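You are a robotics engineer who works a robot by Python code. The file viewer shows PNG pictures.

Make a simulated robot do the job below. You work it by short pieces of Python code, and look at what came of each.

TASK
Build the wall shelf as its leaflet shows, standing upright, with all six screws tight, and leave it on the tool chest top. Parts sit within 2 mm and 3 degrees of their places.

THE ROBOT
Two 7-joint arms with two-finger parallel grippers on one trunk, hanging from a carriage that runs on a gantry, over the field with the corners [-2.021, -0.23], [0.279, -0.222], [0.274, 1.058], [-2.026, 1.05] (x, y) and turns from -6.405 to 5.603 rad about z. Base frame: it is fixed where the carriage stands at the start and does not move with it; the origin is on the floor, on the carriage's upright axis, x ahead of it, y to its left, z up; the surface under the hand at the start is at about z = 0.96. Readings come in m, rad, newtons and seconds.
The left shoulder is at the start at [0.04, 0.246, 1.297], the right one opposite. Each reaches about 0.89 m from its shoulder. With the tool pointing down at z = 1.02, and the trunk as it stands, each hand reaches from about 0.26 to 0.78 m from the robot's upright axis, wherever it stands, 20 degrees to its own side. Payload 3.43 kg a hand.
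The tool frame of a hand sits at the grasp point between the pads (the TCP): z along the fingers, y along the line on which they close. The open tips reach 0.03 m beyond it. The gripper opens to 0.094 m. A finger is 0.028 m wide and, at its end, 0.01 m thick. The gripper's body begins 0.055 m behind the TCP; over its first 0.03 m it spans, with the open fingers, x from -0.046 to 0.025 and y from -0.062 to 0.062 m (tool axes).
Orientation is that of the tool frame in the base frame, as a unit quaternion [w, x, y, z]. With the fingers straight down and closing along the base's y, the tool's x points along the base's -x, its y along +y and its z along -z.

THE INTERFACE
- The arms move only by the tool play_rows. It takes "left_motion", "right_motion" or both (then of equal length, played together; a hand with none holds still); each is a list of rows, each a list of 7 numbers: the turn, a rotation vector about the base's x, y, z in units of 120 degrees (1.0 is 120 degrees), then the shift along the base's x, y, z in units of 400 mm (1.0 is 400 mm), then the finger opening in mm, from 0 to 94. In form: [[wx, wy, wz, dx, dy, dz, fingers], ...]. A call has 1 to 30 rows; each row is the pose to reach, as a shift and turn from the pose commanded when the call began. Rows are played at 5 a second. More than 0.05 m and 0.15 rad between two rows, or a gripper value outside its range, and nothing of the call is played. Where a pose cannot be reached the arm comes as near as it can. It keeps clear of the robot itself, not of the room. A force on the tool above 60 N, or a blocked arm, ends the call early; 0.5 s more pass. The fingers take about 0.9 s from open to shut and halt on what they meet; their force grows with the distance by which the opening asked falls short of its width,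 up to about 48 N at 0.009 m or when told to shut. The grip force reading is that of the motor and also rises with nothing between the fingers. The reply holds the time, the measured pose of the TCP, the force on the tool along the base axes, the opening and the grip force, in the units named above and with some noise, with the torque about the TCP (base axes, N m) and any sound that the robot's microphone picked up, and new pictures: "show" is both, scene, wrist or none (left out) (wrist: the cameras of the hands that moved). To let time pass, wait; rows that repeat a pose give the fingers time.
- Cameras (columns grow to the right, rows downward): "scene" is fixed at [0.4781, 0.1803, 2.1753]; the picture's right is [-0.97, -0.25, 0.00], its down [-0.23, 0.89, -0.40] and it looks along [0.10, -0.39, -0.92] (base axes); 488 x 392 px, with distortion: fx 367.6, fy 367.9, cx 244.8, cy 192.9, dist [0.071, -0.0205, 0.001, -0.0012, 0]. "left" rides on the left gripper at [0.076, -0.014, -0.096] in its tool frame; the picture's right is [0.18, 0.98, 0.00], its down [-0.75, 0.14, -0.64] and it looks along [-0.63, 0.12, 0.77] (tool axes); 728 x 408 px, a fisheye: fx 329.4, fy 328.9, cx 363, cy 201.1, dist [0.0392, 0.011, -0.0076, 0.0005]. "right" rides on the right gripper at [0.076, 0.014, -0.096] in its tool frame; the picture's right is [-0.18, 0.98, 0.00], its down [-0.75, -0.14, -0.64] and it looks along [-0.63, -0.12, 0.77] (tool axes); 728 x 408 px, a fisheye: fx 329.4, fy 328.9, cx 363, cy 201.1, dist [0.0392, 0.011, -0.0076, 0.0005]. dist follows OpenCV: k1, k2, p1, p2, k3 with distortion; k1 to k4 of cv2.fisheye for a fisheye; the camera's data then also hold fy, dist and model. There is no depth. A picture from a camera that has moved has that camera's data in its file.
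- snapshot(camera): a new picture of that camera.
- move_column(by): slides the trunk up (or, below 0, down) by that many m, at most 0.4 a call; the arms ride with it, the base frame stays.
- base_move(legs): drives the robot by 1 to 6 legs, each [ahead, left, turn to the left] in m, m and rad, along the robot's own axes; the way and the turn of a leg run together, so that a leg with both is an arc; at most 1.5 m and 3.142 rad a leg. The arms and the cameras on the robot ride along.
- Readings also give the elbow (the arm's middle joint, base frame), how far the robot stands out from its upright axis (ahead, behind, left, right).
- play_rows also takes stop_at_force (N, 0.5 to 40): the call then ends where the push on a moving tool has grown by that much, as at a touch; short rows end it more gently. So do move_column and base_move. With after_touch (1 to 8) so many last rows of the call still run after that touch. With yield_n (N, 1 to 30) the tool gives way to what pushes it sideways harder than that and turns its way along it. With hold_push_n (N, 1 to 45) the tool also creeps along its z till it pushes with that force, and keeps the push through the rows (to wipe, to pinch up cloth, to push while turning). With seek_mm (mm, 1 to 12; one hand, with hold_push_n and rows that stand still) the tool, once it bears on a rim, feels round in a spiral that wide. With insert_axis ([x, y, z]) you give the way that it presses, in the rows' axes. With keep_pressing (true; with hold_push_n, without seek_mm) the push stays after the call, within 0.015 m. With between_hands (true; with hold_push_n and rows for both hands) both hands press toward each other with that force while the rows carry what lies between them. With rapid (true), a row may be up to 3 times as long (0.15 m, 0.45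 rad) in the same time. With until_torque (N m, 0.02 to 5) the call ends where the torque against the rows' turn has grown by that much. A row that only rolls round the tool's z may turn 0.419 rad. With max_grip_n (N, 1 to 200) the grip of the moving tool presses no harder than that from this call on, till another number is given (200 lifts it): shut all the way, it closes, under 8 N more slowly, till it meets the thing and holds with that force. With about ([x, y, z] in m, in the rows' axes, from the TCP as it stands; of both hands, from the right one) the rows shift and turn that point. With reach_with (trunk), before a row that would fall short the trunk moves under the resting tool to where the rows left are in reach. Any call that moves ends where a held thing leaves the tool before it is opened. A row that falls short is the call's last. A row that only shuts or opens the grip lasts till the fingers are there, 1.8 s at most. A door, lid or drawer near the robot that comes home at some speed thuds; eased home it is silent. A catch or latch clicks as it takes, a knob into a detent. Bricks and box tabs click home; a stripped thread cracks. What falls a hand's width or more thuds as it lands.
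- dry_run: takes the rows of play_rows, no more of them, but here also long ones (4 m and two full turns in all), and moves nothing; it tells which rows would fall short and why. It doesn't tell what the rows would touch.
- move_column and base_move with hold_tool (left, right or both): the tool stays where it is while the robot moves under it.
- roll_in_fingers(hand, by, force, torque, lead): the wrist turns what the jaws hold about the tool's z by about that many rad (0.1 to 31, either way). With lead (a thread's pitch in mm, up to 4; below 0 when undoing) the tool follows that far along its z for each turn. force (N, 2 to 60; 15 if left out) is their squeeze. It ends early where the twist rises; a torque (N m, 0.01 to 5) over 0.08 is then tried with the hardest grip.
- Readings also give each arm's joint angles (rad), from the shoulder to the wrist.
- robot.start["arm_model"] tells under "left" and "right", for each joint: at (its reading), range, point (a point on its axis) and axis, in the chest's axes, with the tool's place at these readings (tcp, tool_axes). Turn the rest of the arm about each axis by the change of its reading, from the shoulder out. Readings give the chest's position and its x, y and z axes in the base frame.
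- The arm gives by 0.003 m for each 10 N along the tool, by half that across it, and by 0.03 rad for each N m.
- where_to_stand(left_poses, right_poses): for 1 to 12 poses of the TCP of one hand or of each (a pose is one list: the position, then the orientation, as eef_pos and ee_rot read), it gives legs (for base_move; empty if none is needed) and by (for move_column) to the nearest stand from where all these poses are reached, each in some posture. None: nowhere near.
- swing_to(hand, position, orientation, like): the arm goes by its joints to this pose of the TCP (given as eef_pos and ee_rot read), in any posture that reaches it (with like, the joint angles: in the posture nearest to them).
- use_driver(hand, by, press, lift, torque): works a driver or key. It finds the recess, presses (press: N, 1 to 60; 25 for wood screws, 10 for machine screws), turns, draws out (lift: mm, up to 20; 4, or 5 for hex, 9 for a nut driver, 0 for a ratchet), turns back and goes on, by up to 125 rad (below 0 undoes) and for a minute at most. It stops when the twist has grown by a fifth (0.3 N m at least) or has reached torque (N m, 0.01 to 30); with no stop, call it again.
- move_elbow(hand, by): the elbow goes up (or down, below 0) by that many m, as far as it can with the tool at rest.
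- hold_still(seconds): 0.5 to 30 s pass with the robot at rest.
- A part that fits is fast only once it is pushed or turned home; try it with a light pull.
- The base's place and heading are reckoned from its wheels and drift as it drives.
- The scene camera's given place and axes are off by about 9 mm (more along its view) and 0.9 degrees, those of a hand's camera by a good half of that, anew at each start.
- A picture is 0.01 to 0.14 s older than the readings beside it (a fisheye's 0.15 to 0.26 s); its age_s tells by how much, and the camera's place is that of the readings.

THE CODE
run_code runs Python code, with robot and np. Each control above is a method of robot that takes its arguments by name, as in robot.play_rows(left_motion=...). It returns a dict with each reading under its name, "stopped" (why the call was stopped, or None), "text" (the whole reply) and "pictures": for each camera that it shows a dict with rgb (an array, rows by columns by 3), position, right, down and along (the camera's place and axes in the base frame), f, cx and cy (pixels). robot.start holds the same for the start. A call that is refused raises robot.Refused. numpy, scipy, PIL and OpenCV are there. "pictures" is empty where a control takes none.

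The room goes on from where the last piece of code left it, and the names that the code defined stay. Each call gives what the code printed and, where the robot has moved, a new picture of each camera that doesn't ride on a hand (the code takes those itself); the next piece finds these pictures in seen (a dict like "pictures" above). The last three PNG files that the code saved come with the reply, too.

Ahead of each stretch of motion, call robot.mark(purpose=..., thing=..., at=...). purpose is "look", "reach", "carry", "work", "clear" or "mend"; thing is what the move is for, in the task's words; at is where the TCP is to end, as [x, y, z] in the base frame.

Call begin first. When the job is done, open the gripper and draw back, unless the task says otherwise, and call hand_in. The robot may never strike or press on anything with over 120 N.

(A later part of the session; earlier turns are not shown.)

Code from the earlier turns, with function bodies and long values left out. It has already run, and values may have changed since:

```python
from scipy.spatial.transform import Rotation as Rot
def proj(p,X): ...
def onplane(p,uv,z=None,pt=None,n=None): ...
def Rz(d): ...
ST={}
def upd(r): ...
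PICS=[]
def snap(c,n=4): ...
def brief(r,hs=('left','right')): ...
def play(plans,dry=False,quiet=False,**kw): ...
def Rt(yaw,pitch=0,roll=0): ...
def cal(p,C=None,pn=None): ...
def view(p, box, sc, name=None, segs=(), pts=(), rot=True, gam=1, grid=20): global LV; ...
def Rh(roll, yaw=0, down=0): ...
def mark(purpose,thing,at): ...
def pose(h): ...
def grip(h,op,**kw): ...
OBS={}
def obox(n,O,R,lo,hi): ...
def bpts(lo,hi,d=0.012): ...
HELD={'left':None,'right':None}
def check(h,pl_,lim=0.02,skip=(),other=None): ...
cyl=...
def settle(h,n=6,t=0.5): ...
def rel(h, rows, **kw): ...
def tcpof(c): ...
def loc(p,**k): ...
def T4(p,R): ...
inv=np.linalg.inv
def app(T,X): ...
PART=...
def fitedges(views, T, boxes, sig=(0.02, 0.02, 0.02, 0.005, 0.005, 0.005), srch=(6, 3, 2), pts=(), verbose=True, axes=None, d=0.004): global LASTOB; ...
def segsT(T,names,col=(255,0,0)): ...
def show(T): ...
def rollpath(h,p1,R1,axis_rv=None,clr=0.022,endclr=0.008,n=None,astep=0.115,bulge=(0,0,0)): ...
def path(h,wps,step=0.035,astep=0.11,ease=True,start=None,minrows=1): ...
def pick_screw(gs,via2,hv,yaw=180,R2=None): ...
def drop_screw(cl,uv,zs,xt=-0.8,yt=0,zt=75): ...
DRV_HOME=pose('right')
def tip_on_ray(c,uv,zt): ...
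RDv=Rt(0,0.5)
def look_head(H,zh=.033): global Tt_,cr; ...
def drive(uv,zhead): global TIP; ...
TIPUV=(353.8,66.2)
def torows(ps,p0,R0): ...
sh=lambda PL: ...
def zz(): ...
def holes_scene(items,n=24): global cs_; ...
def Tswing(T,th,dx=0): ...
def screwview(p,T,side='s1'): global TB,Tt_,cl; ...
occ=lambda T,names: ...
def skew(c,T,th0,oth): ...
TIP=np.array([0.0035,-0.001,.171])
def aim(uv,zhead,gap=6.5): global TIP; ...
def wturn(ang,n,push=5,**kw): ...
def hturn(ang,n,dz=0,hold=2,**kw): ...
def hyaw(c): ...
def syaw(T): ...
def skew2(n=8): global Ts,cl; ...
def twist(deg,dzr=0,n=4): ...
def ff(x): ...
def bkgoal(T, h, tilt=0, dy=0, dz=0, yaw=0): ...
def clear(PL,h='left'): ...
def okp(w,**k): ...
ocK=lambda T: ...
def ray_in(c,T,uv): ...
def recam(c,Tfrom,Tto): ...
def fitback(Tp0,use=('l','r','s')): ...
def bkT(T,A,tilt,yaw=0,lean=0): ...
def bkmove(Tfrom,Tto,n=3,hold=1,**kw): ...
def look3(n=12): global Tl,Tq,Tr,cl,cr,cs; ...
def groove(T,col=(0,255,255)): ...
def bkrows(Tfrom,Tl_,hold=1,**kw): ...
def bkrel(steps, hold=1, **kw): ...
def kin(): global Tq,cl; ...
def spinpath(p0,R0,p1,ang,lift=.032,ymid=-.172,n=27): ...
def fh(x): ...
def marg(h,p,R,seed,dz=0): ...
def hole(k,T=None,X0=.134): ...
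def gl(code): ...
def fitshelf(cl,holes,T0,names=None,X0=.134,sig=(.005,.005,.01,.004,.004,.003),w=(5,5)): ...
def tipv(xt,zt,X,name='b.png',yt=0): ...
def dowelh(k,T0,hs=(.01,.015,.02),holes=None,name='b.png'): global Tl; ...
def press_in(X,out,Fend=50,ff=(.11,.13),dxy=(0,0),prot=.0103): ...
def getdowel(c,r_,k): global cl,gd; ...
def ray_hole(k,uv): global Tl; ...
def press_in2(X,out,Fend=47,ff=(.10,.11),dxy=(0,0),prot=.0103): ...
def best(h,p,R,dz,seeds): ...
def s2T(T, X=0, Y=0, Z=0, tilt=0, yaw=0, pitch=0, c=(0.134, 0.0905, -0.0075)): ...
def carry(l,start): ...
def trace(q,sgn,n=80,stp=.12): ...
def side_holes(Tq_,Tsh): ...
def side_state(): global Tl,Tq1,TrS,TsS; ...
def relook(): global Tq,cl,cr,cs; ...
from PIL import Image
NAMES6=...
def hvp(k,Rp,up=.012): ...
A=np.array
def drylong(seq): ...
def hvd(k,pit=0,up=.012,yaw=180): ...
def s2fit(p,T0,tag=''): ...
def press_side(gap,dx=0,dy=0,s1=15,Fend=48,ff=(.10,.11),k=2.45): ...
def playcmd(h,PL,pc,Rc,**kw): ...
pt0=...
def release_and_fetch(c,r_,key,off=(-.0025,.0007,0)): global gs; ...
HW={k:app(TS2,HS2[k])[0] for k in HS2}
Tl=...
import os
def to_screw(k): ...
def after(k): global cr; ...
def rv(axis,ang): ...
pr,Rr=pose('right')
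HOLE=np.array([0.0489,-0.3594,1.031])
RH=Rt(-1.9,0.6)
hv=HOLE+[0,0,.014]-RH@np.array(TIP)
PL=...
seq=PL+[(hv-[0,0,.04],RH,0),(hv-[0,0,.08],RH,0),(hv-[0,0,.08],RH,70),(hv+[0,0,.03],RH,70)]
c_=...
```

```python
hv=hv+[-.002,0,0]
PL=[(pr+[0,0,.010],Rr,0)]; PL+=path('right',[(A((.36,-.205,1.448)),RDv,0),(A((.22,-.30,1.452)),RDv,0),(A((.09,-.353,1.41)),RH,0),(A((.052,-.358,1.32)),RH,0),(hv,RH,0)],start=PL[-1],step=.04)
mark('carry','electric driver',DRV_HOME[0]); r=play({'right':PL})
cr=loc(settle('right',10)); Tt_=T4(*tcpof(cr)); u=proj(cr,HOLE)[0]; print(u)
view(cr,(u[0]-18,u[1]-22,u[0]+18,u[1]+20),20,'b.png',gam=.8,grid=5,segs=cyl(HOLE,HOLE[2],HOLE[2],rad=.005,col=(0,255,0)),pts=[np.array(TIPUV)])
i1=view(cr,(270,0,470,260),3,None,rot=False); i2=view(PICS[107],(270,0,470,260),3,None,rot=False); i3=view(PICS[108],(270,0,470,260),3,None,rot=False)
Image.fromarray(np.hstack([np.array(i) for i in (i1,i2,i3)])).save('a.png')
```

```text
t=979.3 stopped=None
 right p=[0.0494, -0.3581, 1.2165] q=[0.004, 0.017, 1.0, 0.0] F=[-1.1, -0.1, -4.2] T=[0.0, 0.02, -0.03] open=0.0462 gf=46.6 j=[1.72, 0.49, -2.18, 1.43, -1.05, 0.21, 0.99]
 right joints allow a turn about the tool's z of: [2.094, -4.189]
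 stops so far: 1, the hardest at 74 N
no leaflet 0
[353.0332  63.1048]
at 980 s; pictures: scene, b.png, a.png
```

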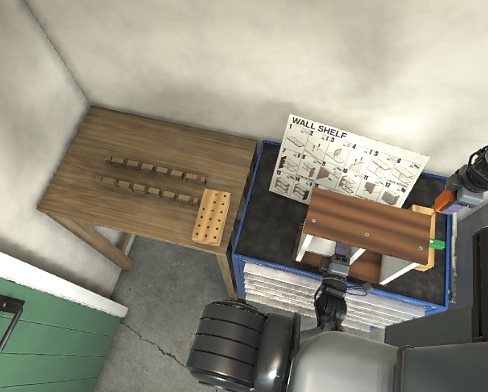

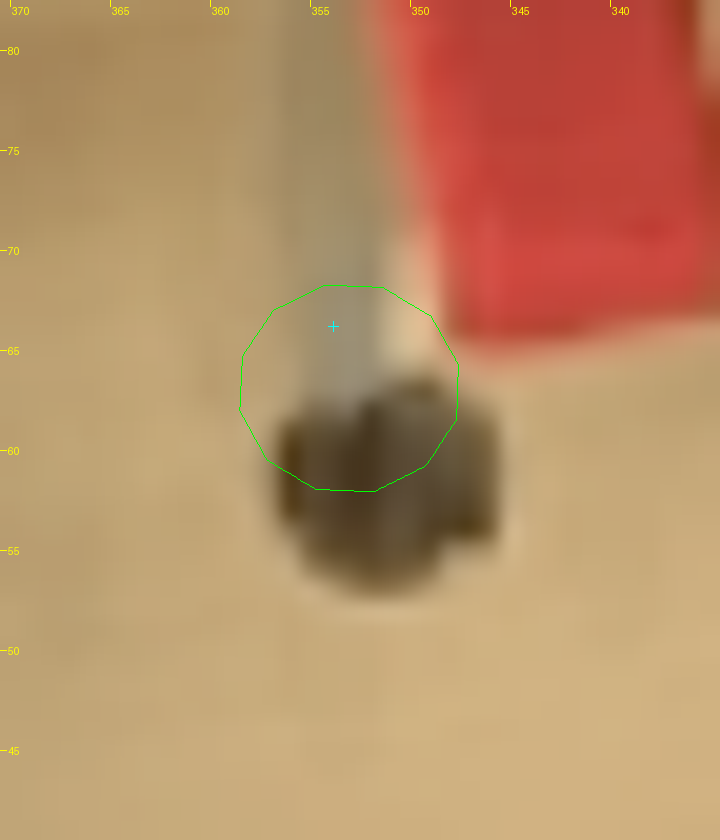

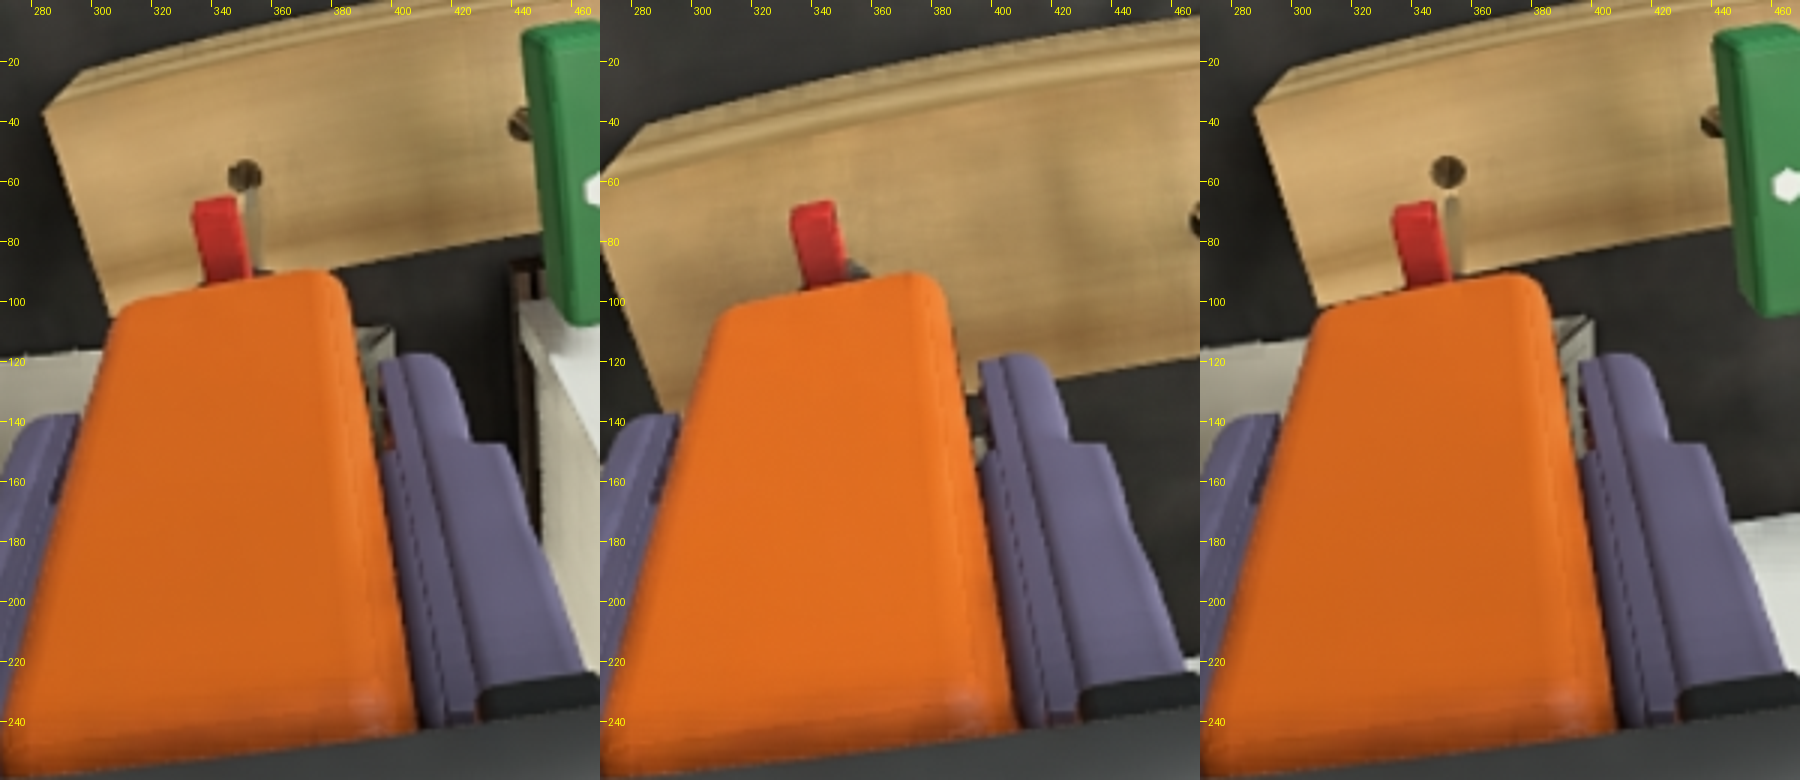

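```python
tipn=tip_on_ray(cr,(353.6,64.0),.171); hc=onplane(cr,np.array([[351.1,58.1]]),z=1.031)[0]; dv=(hc-app(Tt_,tipn)[0])*1000; print(tipn,hc,dv)
z0=ST['right_eef_pos'][2]
rows=[(dv[0]*.7,dv[1]*.7,-3,0),(dv[0],dv[1],-7,0)]+[(dv[0]-.01*max(0,d-14)*.5,dv[1],-d,0) for d in np.arange(12,(z0-1.1363)*1000+8,5)]
print(rows[-1],len(rows))
r=rel('right',rows,stop_at_force=4)
q=snap('right',8); i1=view(q,(270,0,470,260),3,None,rot=False); Image.fromarray(np.hstack([np.array(i) for i in (i1,i2)])).save('a.png')
```

```text
[ 0.0065 -0.0008  0.171 ] [ 0.0439 -0.36    1.031 ] [ -1.5174  -2.1387 -15.308 ]
(np.float64(-1.8824489880999884), np.float64(-2.1386942063411074), np.float64(-87.0), 0) 18
t=984.1 stopped=stopped in row 18 (right hand): the force on the tool changed by as much as was asked; the commanded pose now lies on the row's line, as far along as the tool got
 right p=[0.0472, -0.3599, 1.1367] q=[0.005, 0.017, 1.0, 0.001] F=[0.3, 0.4, -2.4] T=[0.04, -0.05, -0.01] open=0.0462 gf=46.5 j=[1.55, 0.43, -2.2, 1.26, -0.95, 0.17, 0.94]
 right joints allow a turn about the tool's z of: [2.443, -4.189]
 stops so far: 1, the hardest at 74 N
 stopped in row 18 (right hand): the force on the tool changed by as much as was asked; the commanded pose now lies on the row's line, as far along as the tool got
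at 984 s; pictures: scene, a.png
```

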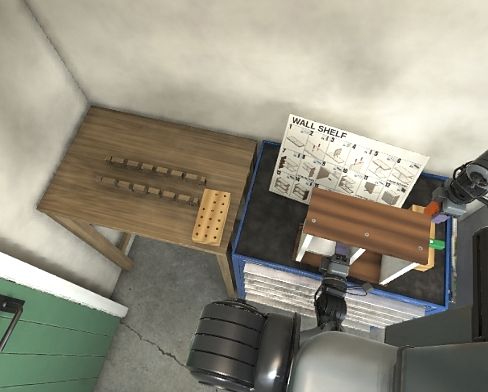

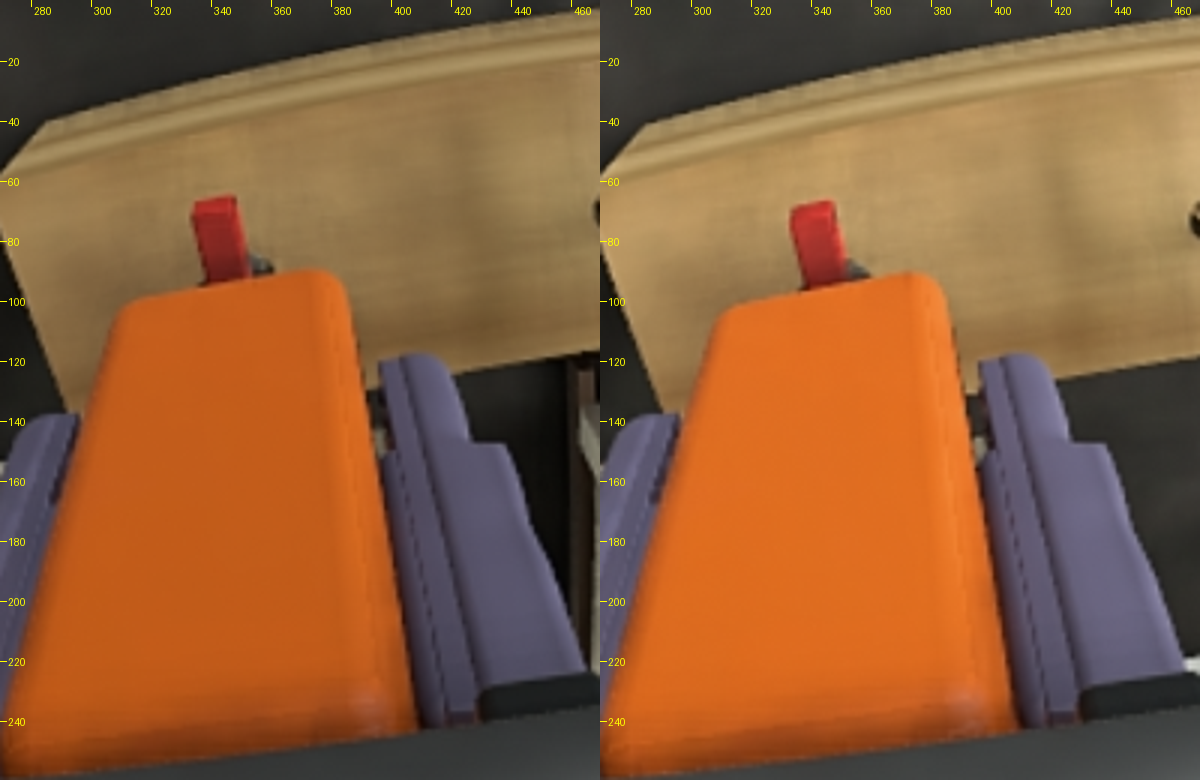

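```python
pr,Rr=pose('right'); park=A((-.06,-.33,1.30))
PL=[(pr+[0,0,.015],Rr,70),(pr+[0,0,.05],Rr,70),(pr+[0,0,.085],Rr,70)]; PL+=path('right',[(pr+[-.012,0,.12],Rr,70),(park,Rr,70)],start=PL[-1],step=.035)
d=play({'right':PL},dry=True)
if 'short' not in d['text']:
    mark('clear','electric driver',park); grip('right',70); HELD['right']=None
    r=play({'right':PL})
    cr=cal(settle('right',8)); view(cr,(0,0,728,408),2,'a.png',rot=False)
    cs=cal(snap('scene',30)); view(cs,(290,160,488,300),6,'c.png',gam=.9,rot=False)
```

```text
dry(9 rows): every row is in reach
t=984.9 stopped=None
 right p=[0.0474, -0.36, 1.1367] q=[0.005, 0.017, 1.0, 0.001] F=[0.0, -0.5, 0.3] T=[0.0, 0.0, -0.03] open=0.0704 gf=0.2 j=[1.55, 0.43, -2.2, 1.26, -0.95, 0.17, 0.94]
 left_mean force: [0.81, -0.35, 0.89]
 right_mean force: [0.14, 0.3, -0.3]
 right joints allow a turn about the tool's z of: [2.443, -4.189]
 stops so far: 1, the hardest at 74 N
t=987.2 stopped=None
 right p=[-0.0601, -0.3301, 1.3006] q=[0.005, 0.017, 1.0, 0.001] F=[-0.5, -0.4, 0.6] T=[-0.01, 0.01, 0.0] open=0.0704 gf=0.1 j=[1.93, 0.79, -2.19, 1.6, -1.19, 0.25, 0.82]
 right joints allow a turn about the tool's z of: [2.269, -3.84]
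 stops so far: 1, the hardest at 74 N
at 988 s; pictures: scene, a.png, c.png
```

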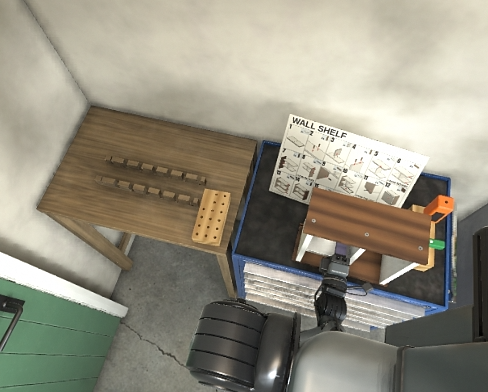

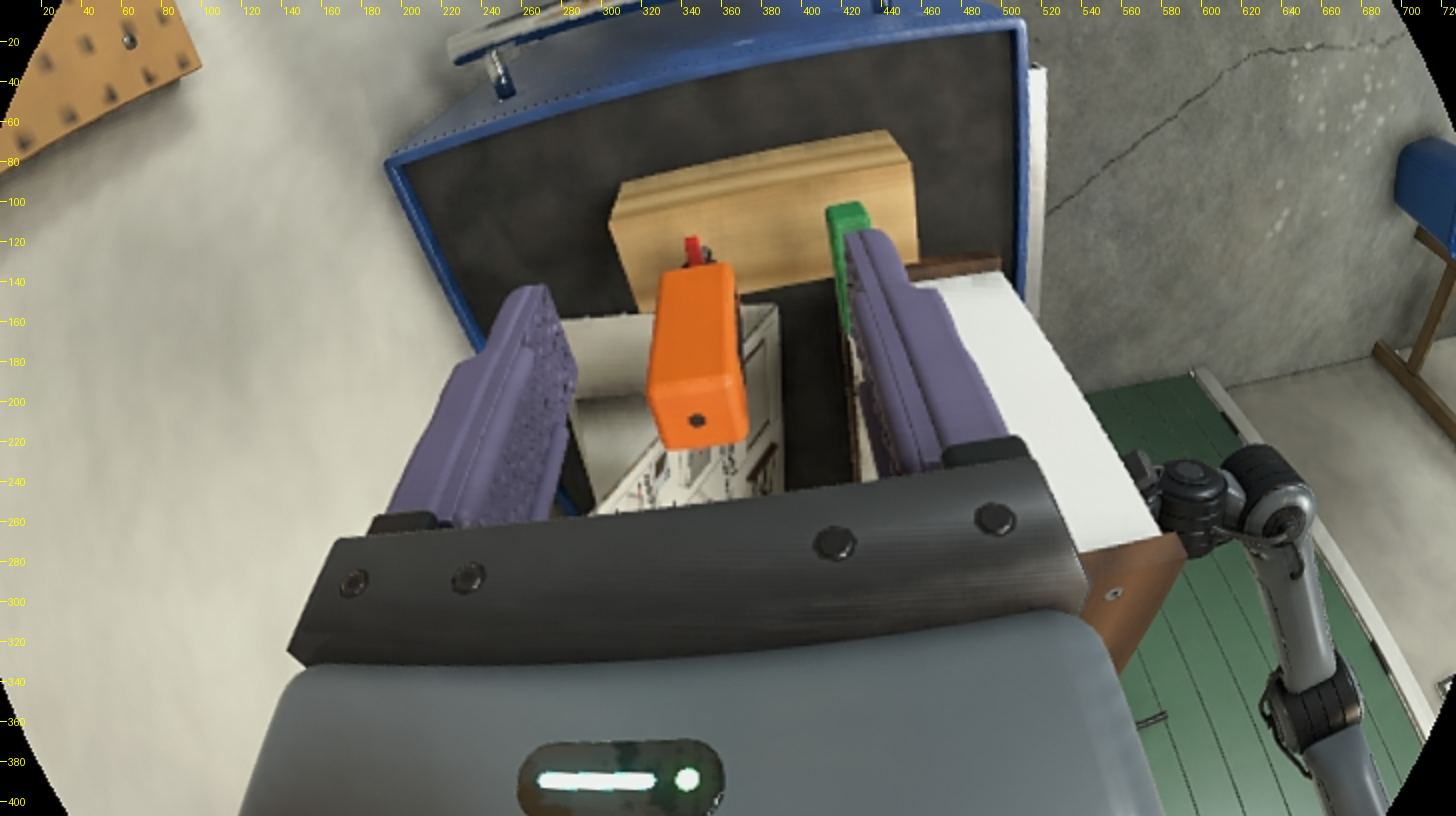

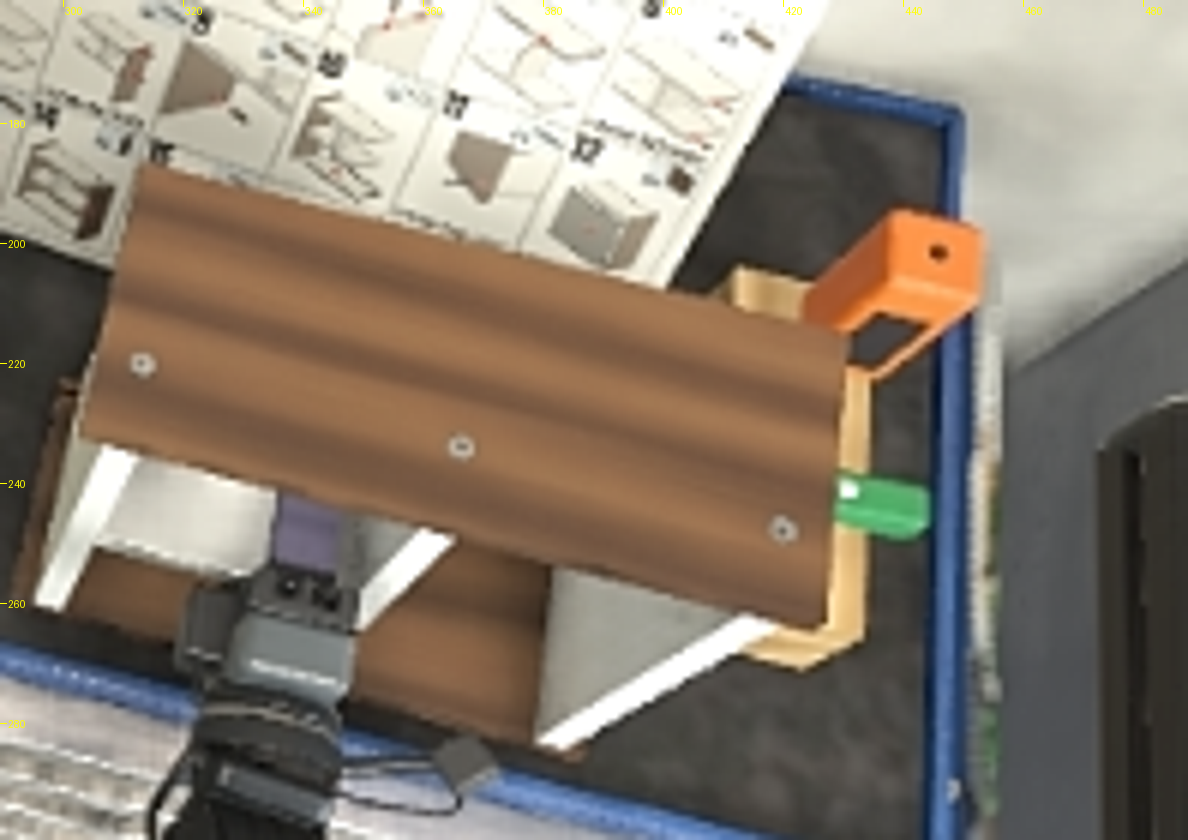

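```python
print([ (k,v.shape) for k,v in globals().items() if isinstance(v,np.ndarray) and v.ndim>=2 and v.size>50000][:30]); print([f for f in os.listdir('.') if f.endswith('png')][:60])
cl=cal(snap('left',10)); Tk=T4(*tcpof(cl))
Tl=fitedges([(cl,[])],Tl,[PART[n] for n in NAMES6],sig=(.008,.008,.008,.003,.003,.003),srch=(5,3,2,2)); show(Tl)
IH=inv(Tk)@Tl; print('tcp in shelf frame',np.round(inv(IH)[:3,3]*1000,1)); print(np.round(IH[:3,:3],4))
view(cl,(0,0,728,408),2,'a.png',rot=False,segs=segsT(Tl,['div','mid','top']))
view(pt0,(425,0,545,130),8,'b.png',rot=False,grid=0).rotate(125,expand=True,resample=Image.BICUBIC).save('b.png')
```

```text
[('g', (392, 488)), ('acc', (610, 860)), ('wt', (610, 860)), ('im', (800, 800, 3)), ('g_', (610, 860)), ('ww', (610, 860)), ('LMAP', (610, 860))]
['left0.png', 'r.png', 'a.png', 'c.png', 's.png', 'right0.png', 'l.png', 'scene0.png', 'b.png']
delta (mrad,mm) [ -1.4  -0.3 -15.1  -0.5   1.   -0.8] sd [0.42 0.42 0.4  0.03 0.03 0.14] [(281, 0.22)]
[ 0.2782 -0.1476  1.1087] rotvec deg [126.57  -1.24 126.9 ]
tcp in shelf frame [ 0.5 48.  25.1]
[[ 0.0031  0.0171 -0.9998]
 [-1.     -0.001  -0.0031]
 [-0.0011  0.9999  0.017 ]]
at 988 s; pictures: a.png, b.png
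```

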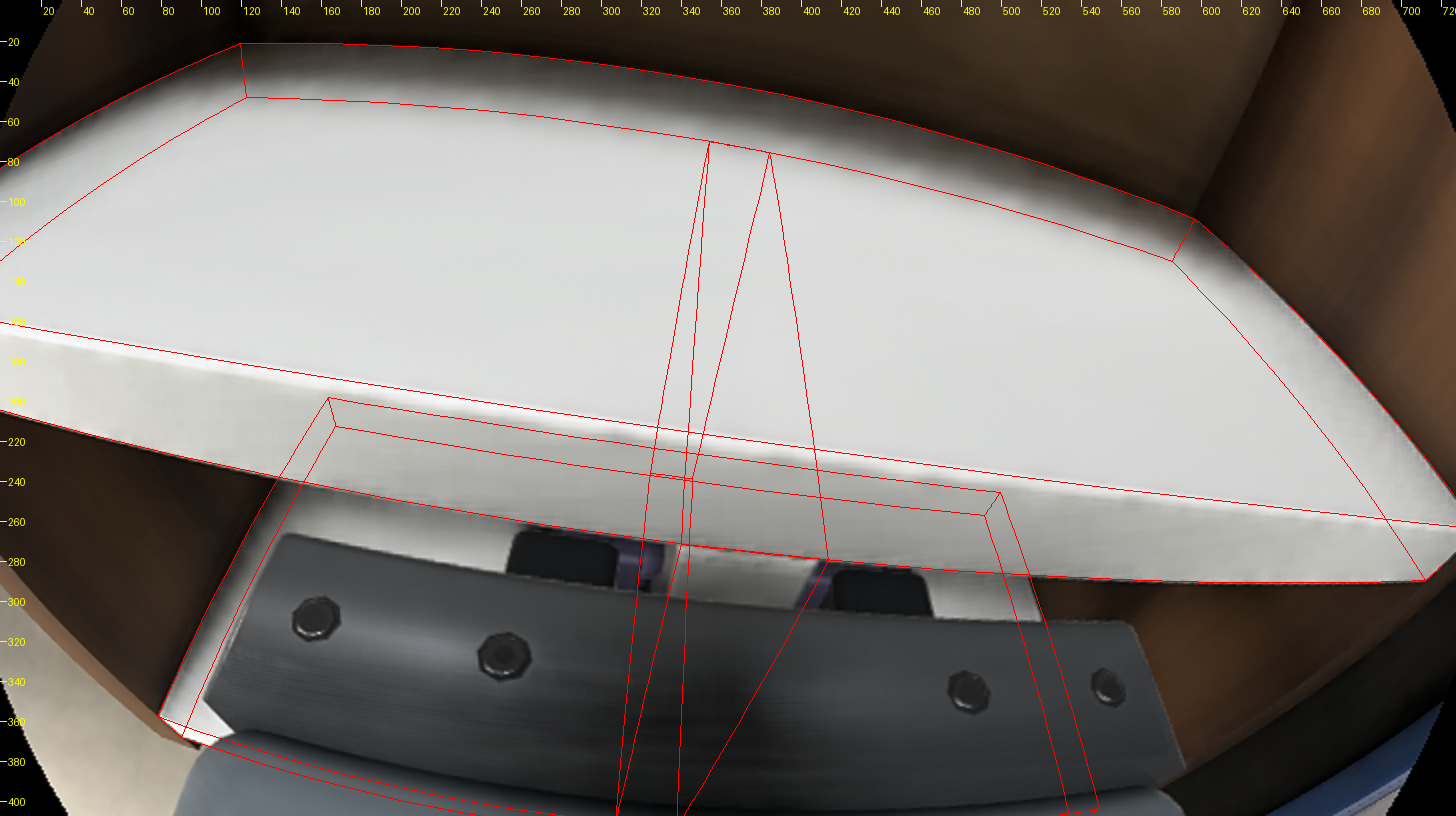

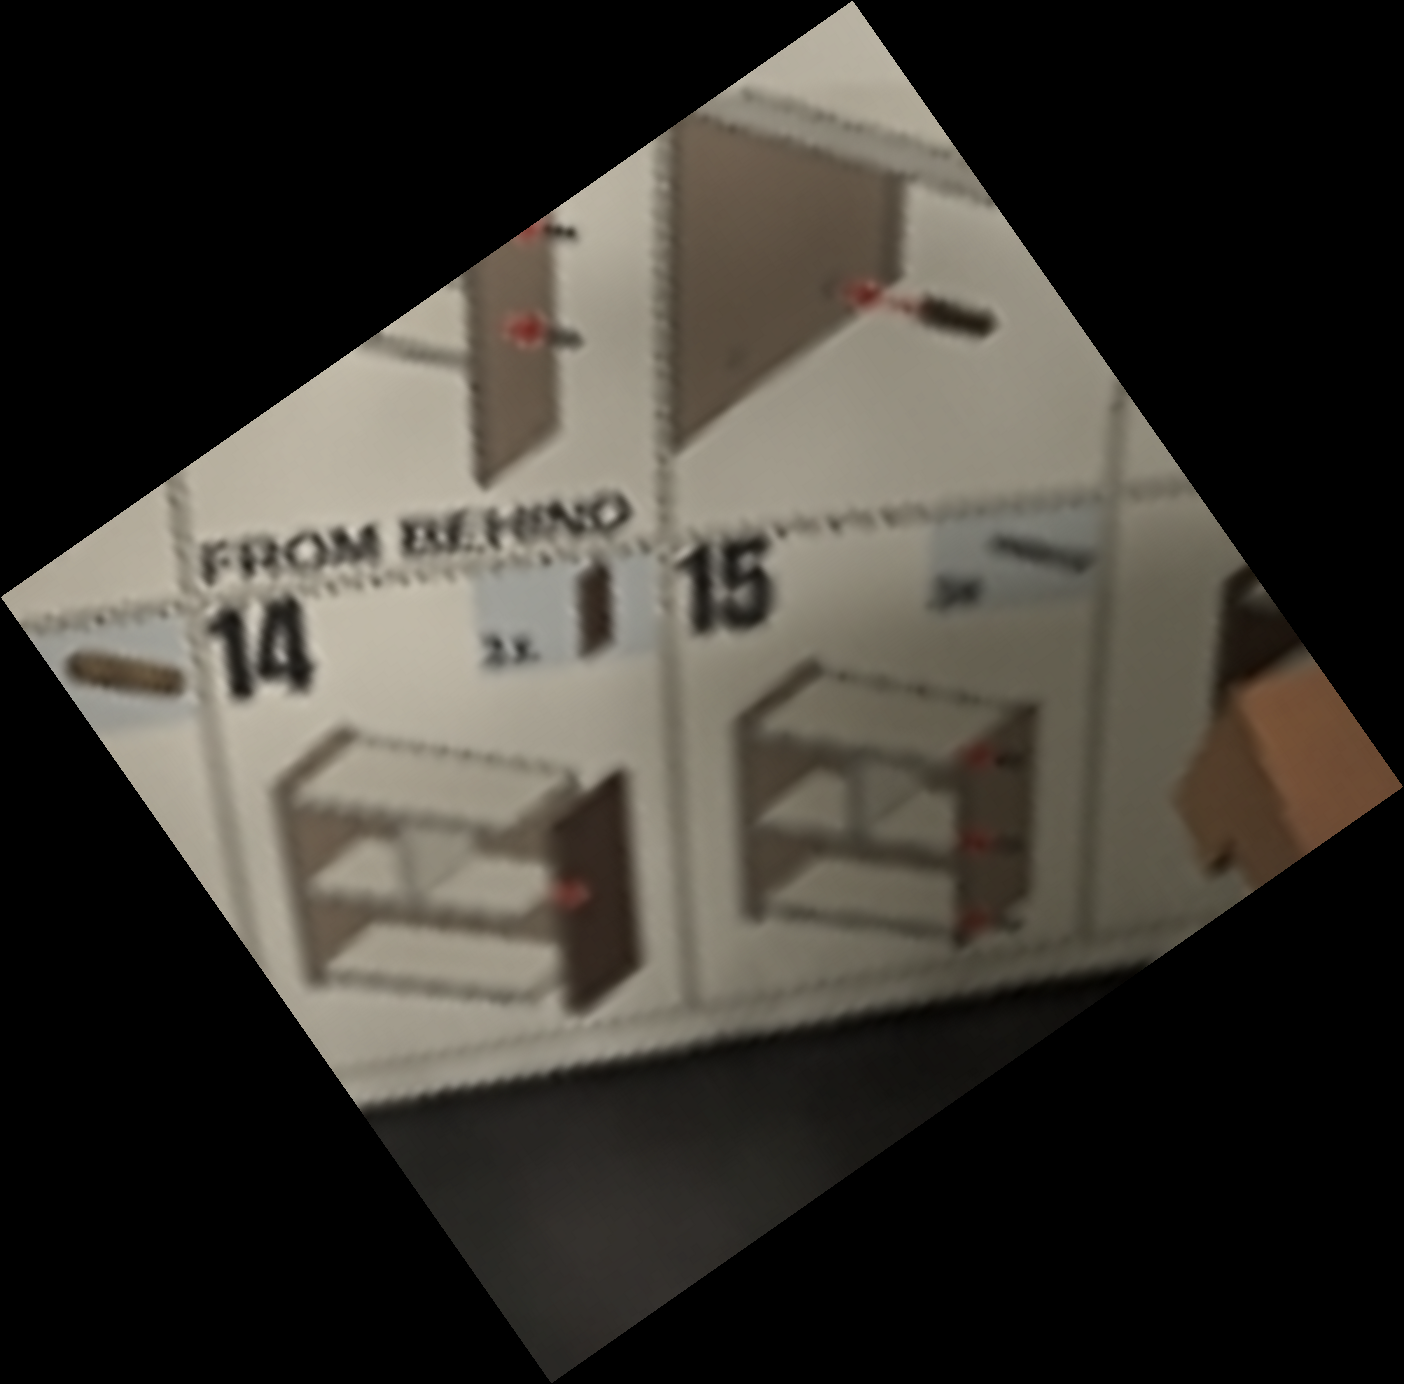

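```python
for n in ('mid','div','top','A_s1','A_bot','A_s2','A_back'): OBS.pop(n,None)
obox('driver',A((.044,-.36,1.03)),np.eye(3),(-.04,-.025,0),(.03,.025,.155))
HELD['left']=app(IH,bpts((-.149,0,-.158),(.149,.1305,.146)))
Tfin=T4(A((.345,-.149,.9575+.158+.003)),Rz(179.5)); Tk1=Tfin@inv(IH); show(Tk1); print(np.round(Tk1[:3,:3],3))
p0,R0=pose('left')
PLr=rollpath('left',Tk1[:3,3],Tk1[:3,:3],clr=.04,endclr=.026,bulge=(.012,0,0),astep=.10)
check('left',PLr,lim=.05); print(np.round([a[0] for a in PLr],3)); t_=drylong(PLr+[(Tk1[:3,3],Tk1[:3,:3],0),(Tk1[:3,3]+[0,.12,0],Tk1[:3,:3],40)]); print(t_)
if 'short' not in t_:
    mark('carry','wall shelf',Tk1[:3,3])
    r=rel('left',[(0,0,d,0) for d in (3,8,15,23,30,30,30)])
    cl=cal(settle('left',8)); Tk=T4(*tcpof(cl))
    Tl=fitedges([(cl,[])],Tk@IH,[PART[n] for n in NAMES6],sig=(.02,.02,.02,.003,.003,.003),srch=(8,5,3,2)); show(Tl)
    IH2=inv(Tk)@Tl; show(inv(IH)@IH2); print('lowest',app(Tl,bpts((-.149,0,-.158),(.149,.1305,.146)))[:,2].min())
```

```text
[ 0.344  -0.197   1.1436] rotvec deg [ 68.8   68.49 -70.2 ]
[[-0.003  1.    -0.008]
 [-0.017 -0.008 -1.   ]
 [-1.    -0.003  0.017]]
rows 18 close: {('held', 'mat'): (0.0285, 17), ('held', 'rimF'): (0.0265, 17), ('held', 'holder'): (0.0438, 0), ('held', 'tkey'): (0.0434, 0)}
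[[ 0.304 -0.196  1.154]
 [ 0.308 -0.196  1.167]
 [ 0.313 -0.196  1.182]
 [ 0.317 -0.196  1.196]
 [ 0.322 -0.196  1.207]
 [ 0.326 -0.196  1.217]
 [ 0.329 -0.196  1.225]
 [ 0.333 -0.197  1.23 ]
 [ 0.335 -0.197  1.234]
 [ 0.338 -0.197  1.235]
 [ 0.34  -0.197  1.233]
 [ 0.341 -0.197  1.23 ]
 [ 0.342 -0.197  1.224]
 [ 0.343 -0.197  1.217]
 [ 0.343 -0.197  1.207]
 [ 0.344 -0.197  1.195]
 [ 0.344 -0.197  1.178]
 [ 0.344 -0.197  1.17 ]]
every row is in reach
t=989.6 stopped=None
 left p=[0.3016, -0.1962, 1.139] q=[0.002, 0.006, 0.711, -0.704] F=[0.2, -1.2, -22.6] T=[0.32, -0.6, 0.02] open=0.0186 gf=48.3 j=[-0.11, 0.17, -1.11, 1.53, 1.12, 0.12, 1.76]
 left_mean force: [-0.2, 0.16, -21.23]
 right_mean force: [0.12, -0.18, -0.13]
 left joints allow a turn about the tool's z of: [4.887, -1.571]
 stops so far: 1, the hardest at 74 N
delta (mrad,mm) [ 3.5 -5.7  0.2 -0.1 -0.  -0.4] sd [0.4  0.42 0.39 0.03 0.03 0.14] [(290, 0.23)]
[ 0.2774 -0.1458  1.1372] rotvec deg [126.24  -1.73 127.83]
[-0.0001  0.     -0.0001] rotvec deg [0.01 0.32 0.21]
lowest 0.9850353643100814
at 990 s; pictures: scene
```

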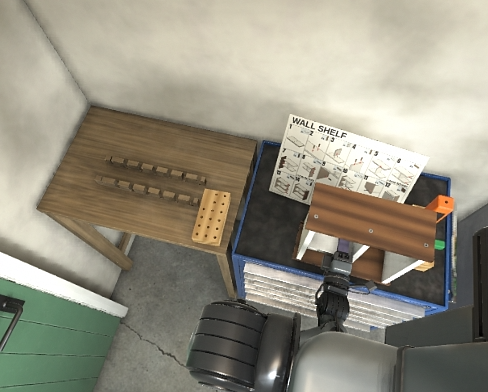

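```python
HELD['left']=app(IH2,bpts((-.149,0,-.158),(.149,.1305,.146)))
Tfin=T4(A((.340,-.150,.9575+.158+.003)),Rz(179.5)); Tk1=Tfin@inv(IH2)
PLr=rollpath('left',Tk1[:3,3],Tk1[:3,:3],clr=.034,endclr=.016,bulge=(.012,0,0),astep=.09)
check('left',PLr,lim=.05); print(np.round([a[0] for a in PLr],3)); t_=drylong(PLr); print(t_)
if 'short' not in t_:
    r=play({'left':PLr})
    cl=cal(settle('left',8)); Tk=T4(*tcpof(cl)); print(ST['left_mean force'])
    Tl=fitedges([(cl,[])],Tk@IH2,[PART[n] for n in NAMES6],sig=(.02,.02,.02,.003,.003,.003),srch=(8,5,3,2)); show(Tl)
    IH3=inv(Tk)@Tl; show(inv(IH2)@IH3); feet=app(Tl,[[x,y,-.158] for x in (-.149,.149) for y in (0,.1305)]); print(np.round(feet,4))
    view(cl,(0,0,728,408),2,'a.png',rot=False,segs=segsT(Tl,['div','mid','top']))
    cs=cal(snap('scene',30)); view(cs,(260,150,470,300),6,'c.png',gam=.9,rot=False)
```

```text
rows 20 close: {('held', 'mat'): (0.0185, 19), ('held', 'rimF'): (0.0227, 19), ('held', 'holder'): (0.0436, 0), ('held', 'tkey'): (0.0426, 0)}
[[ 0.303 -0.194  1.15 ]
 [ 0.306 -0.194  1.161]
 [ 0.31  -0.195  1.175]
 [ 0.314 -0.195  1.187]
 [ 0.318 -0.195  1.198]
 [ 0.322 -0.195  1.207]
 [ 0.325 -0.196  1.215]
 [ 0.328 -0.196  1.221]
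 [ 0.33  -0.196  1.226]
 [ 0.332 -0.196  1.228]
 [ 0.334 -0.196  1.229]
 [ 0.336 -0.197  1.228]
 [ 0.337 -0.197  1.226]
 [ 0.338 -0.197  1.221]
 [ 0.338 -0.197  1.215]
 [ 0.339 -0.197  1.208]
 [ 0.339 -0.198  1.198]
 [ 0.339 -0.198  1.187]
 [ 0.339 -0.198  1.17 ]
 [ 0.339 -0.198  1.16 ]]
every row is in reach
t=995.6 stopped=None
 left p=[0.3386, -0.202, 1.1628] q=[-0.496, -0.496, -0.495, 0.512] F=[0.2, -0.7, -21.7] T=[0.33, -0.06, -0.01] open=0.0186 gf=48.3 j=[-0.06, 0.31, -1.18, 1.66, 1.17, 0.05, 0.24]
 left joints allow a turn about the tool's z of: [3.316, -3.142]
 stops so far: 1, the hardest at 74 N
[0.12, -0.17, -21.64]
delta (mrad,mm) [ 3.9  3.  -3.8 -0.   0.1 -0.1] sd [0.28 0.38 0.34 0.15 0.03 0.03] [(280, 0.18)]
[ 0.3398 -0.1517  1.1356] rotvec deg [  0.74  -0.39 178.86]
[-0.0002 -0.0001  0.0001] rotvec deg [-0.22 -0.17 -0.22]
[[ 0.4875 -0.1539  0.9764]
 [ 0.4849 -0.2844  0.9758]
 [ 0.1896 -0.148   0.9788]
 [ 0.187  -0.2785  0.9783]]
at 996 s; pictures: scene, a.png, c.png
```

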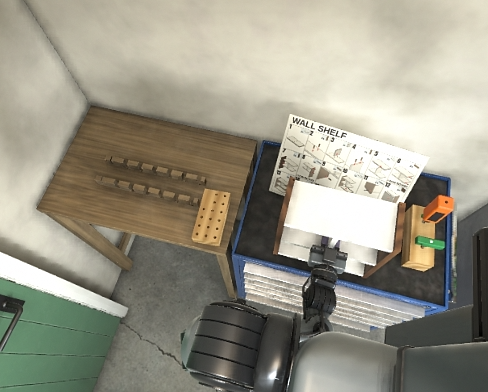

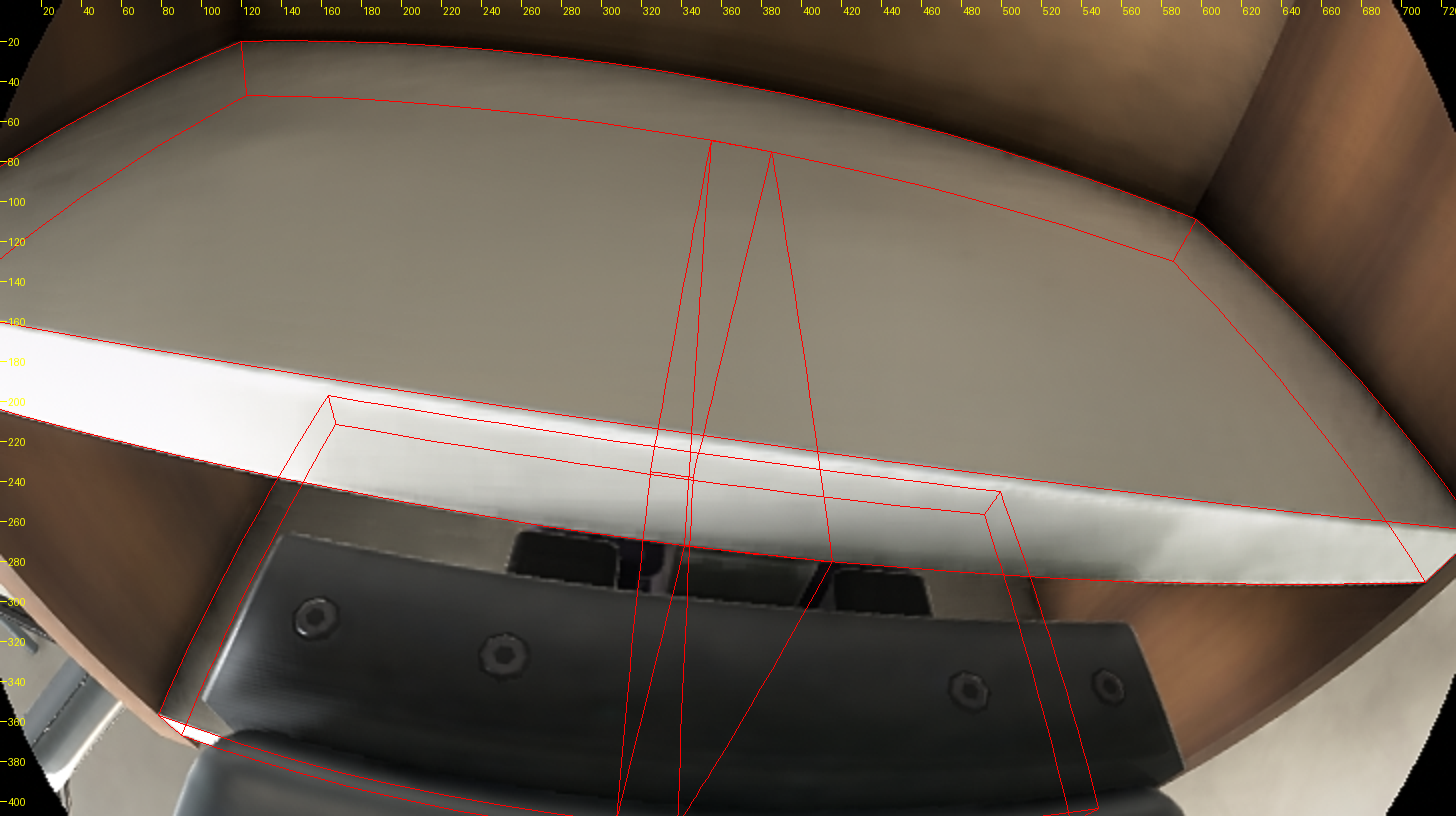

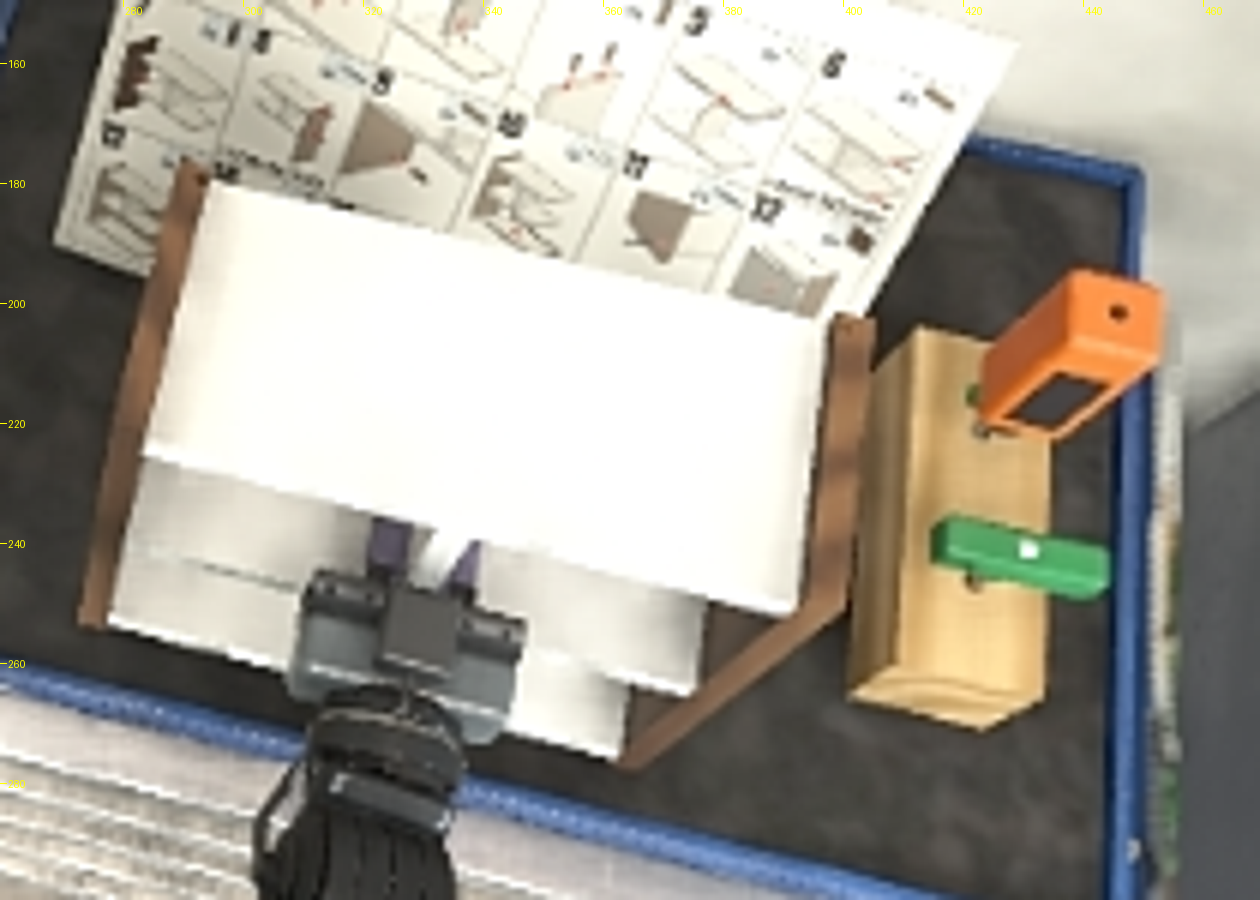

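```python
w_=np.array([-.25,-.46,0])/120
rows=[[*(w_*min(1,d/9)),0,0,-d/400,0] for d in (4,9,13,16,18.5,21,23,23,23)]
r=upd(robot.play_rows(left_motion=rows)); brief(r,['left'])
Fz=r['left_mean force'][2]
if Fz<-3:
    e=min(6,-Fz/2.8); r=rel('left',[(0,0,-e*f,0) for f in (.5,1,1,1)])
```

```text
t=998.0 stopped=None
 left p=[0.3374, -0.2013, 1.1434] q=[-0.5, -0.498, -0.49, 0.511] F=[1.7, 5.8, -3.8] T=[0.11, -0.04, 0.26] open=0.0186 gf=48.0 j=[-0.06, 0.29, -1.17, 1.58, 1.17, 0.09, 0.28]
 left_mean force: [1.91, 5.98, -2.56]
 right_mean force: [0.06, 0.08, -0.21]
 left joints allow a turn about the tool's z of: [3.316, -3.142]
 stops so far: 1, the hardest at 74 N
at 998 s; pictures: scene
```

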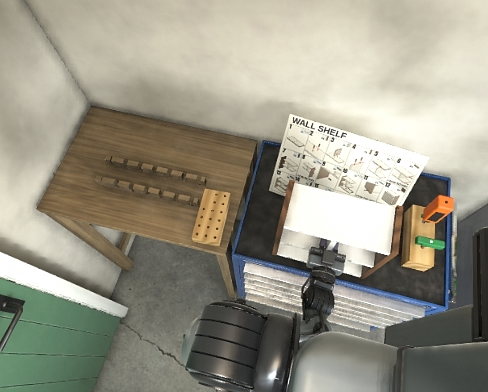

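```python
p0,R0=pose('left'); end=A((.37,-.045,1.19))
PL=path('left',[(p0+[0,.095,.002],R0,45),(end,R0,45)],start=(p0,R0,45),step=.032); t_=drylong(PL); print(t_)
if 'short' not in t_:
    mark('clear','wall shelf',end)
    r=rel('left',[(.3,1.2,-.8,0),(.3,1.2,-.8,45)]); HELD['left']=None
    p0,R0=pose('left'); PL=path('left',[(p0+[0,.095,.002],R0,45),(end,R0,45)],step=.032)
    r=play({'left':PL})
    cl=cal(settle('left',12))
    T0=Tl.copy(); T0[2,3]-=.017
    TF=fitedges([(cl,[])],T0,[PART[n] for n in NAMES6],sig=(.02,.02,.02,.005,.005,.005),srch=(8,5,3,2)); show(TF)
    view(cl,(0,0,728,408),2,'a.png',rot=True,gam=.85,grid=0)
    view(cl,(0,0,728,408),2,'b.png',rot=True,segs=segsT(TF,['div','mid','top','bot','s1','s2']))
    cs=cal(snap('scene',30)); view(cs,(190,100,480,310),5,'c.png',gam=1,rot=False)
```

```text
every row is in reach
t=999.9 stopped=None
 left p=[0.3401, -0.1996, 1.1373] q=[-0.499, -0.498, -0.492, 0.511] F=[-0.2, -0.3, 0.7] T=[-0.01, 0.04, 0.01] open=0.0448 gf=0.1 j=[-0.07, 0.28, -1.17, 1.56, 1.17, 0.1, 0.3]
 left joints allow a turn about the tool's z of: [3.316, -3.142]
 stops so far: 1, the hardest at 74 N
t=1001.8 stopped=None
 left p=[0.3688, -0.0456, 1.1917] q=[-0.499, -0.498, -0.492, 0.511] F=[-0.8, -0.3, -0.3] T=[-0.01, -0.01, 0.05] open=0.0448 gf=0.0 j=[-0.47, 0.44, -1.18, 1.95, 1.22, 0.34, 0.09]
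 left joints allow a turn about the tool's z of: [3.142, -3.142]
 stops so far: 1, the hardest at 74 N
delta (mrad,mm) [-5.8 -9.5  2.6  0.4 -0.7  0.8] sd [1.41 0.48 0.63 0.06 0.13 0.08] [(397, 0.23)]
[ 0.34   -0.1523  1.119 ] rotvec deg [ -0.11   0.13 179.01]
at 1002 s; pictures: scene, a.png, b.png, c.png
```

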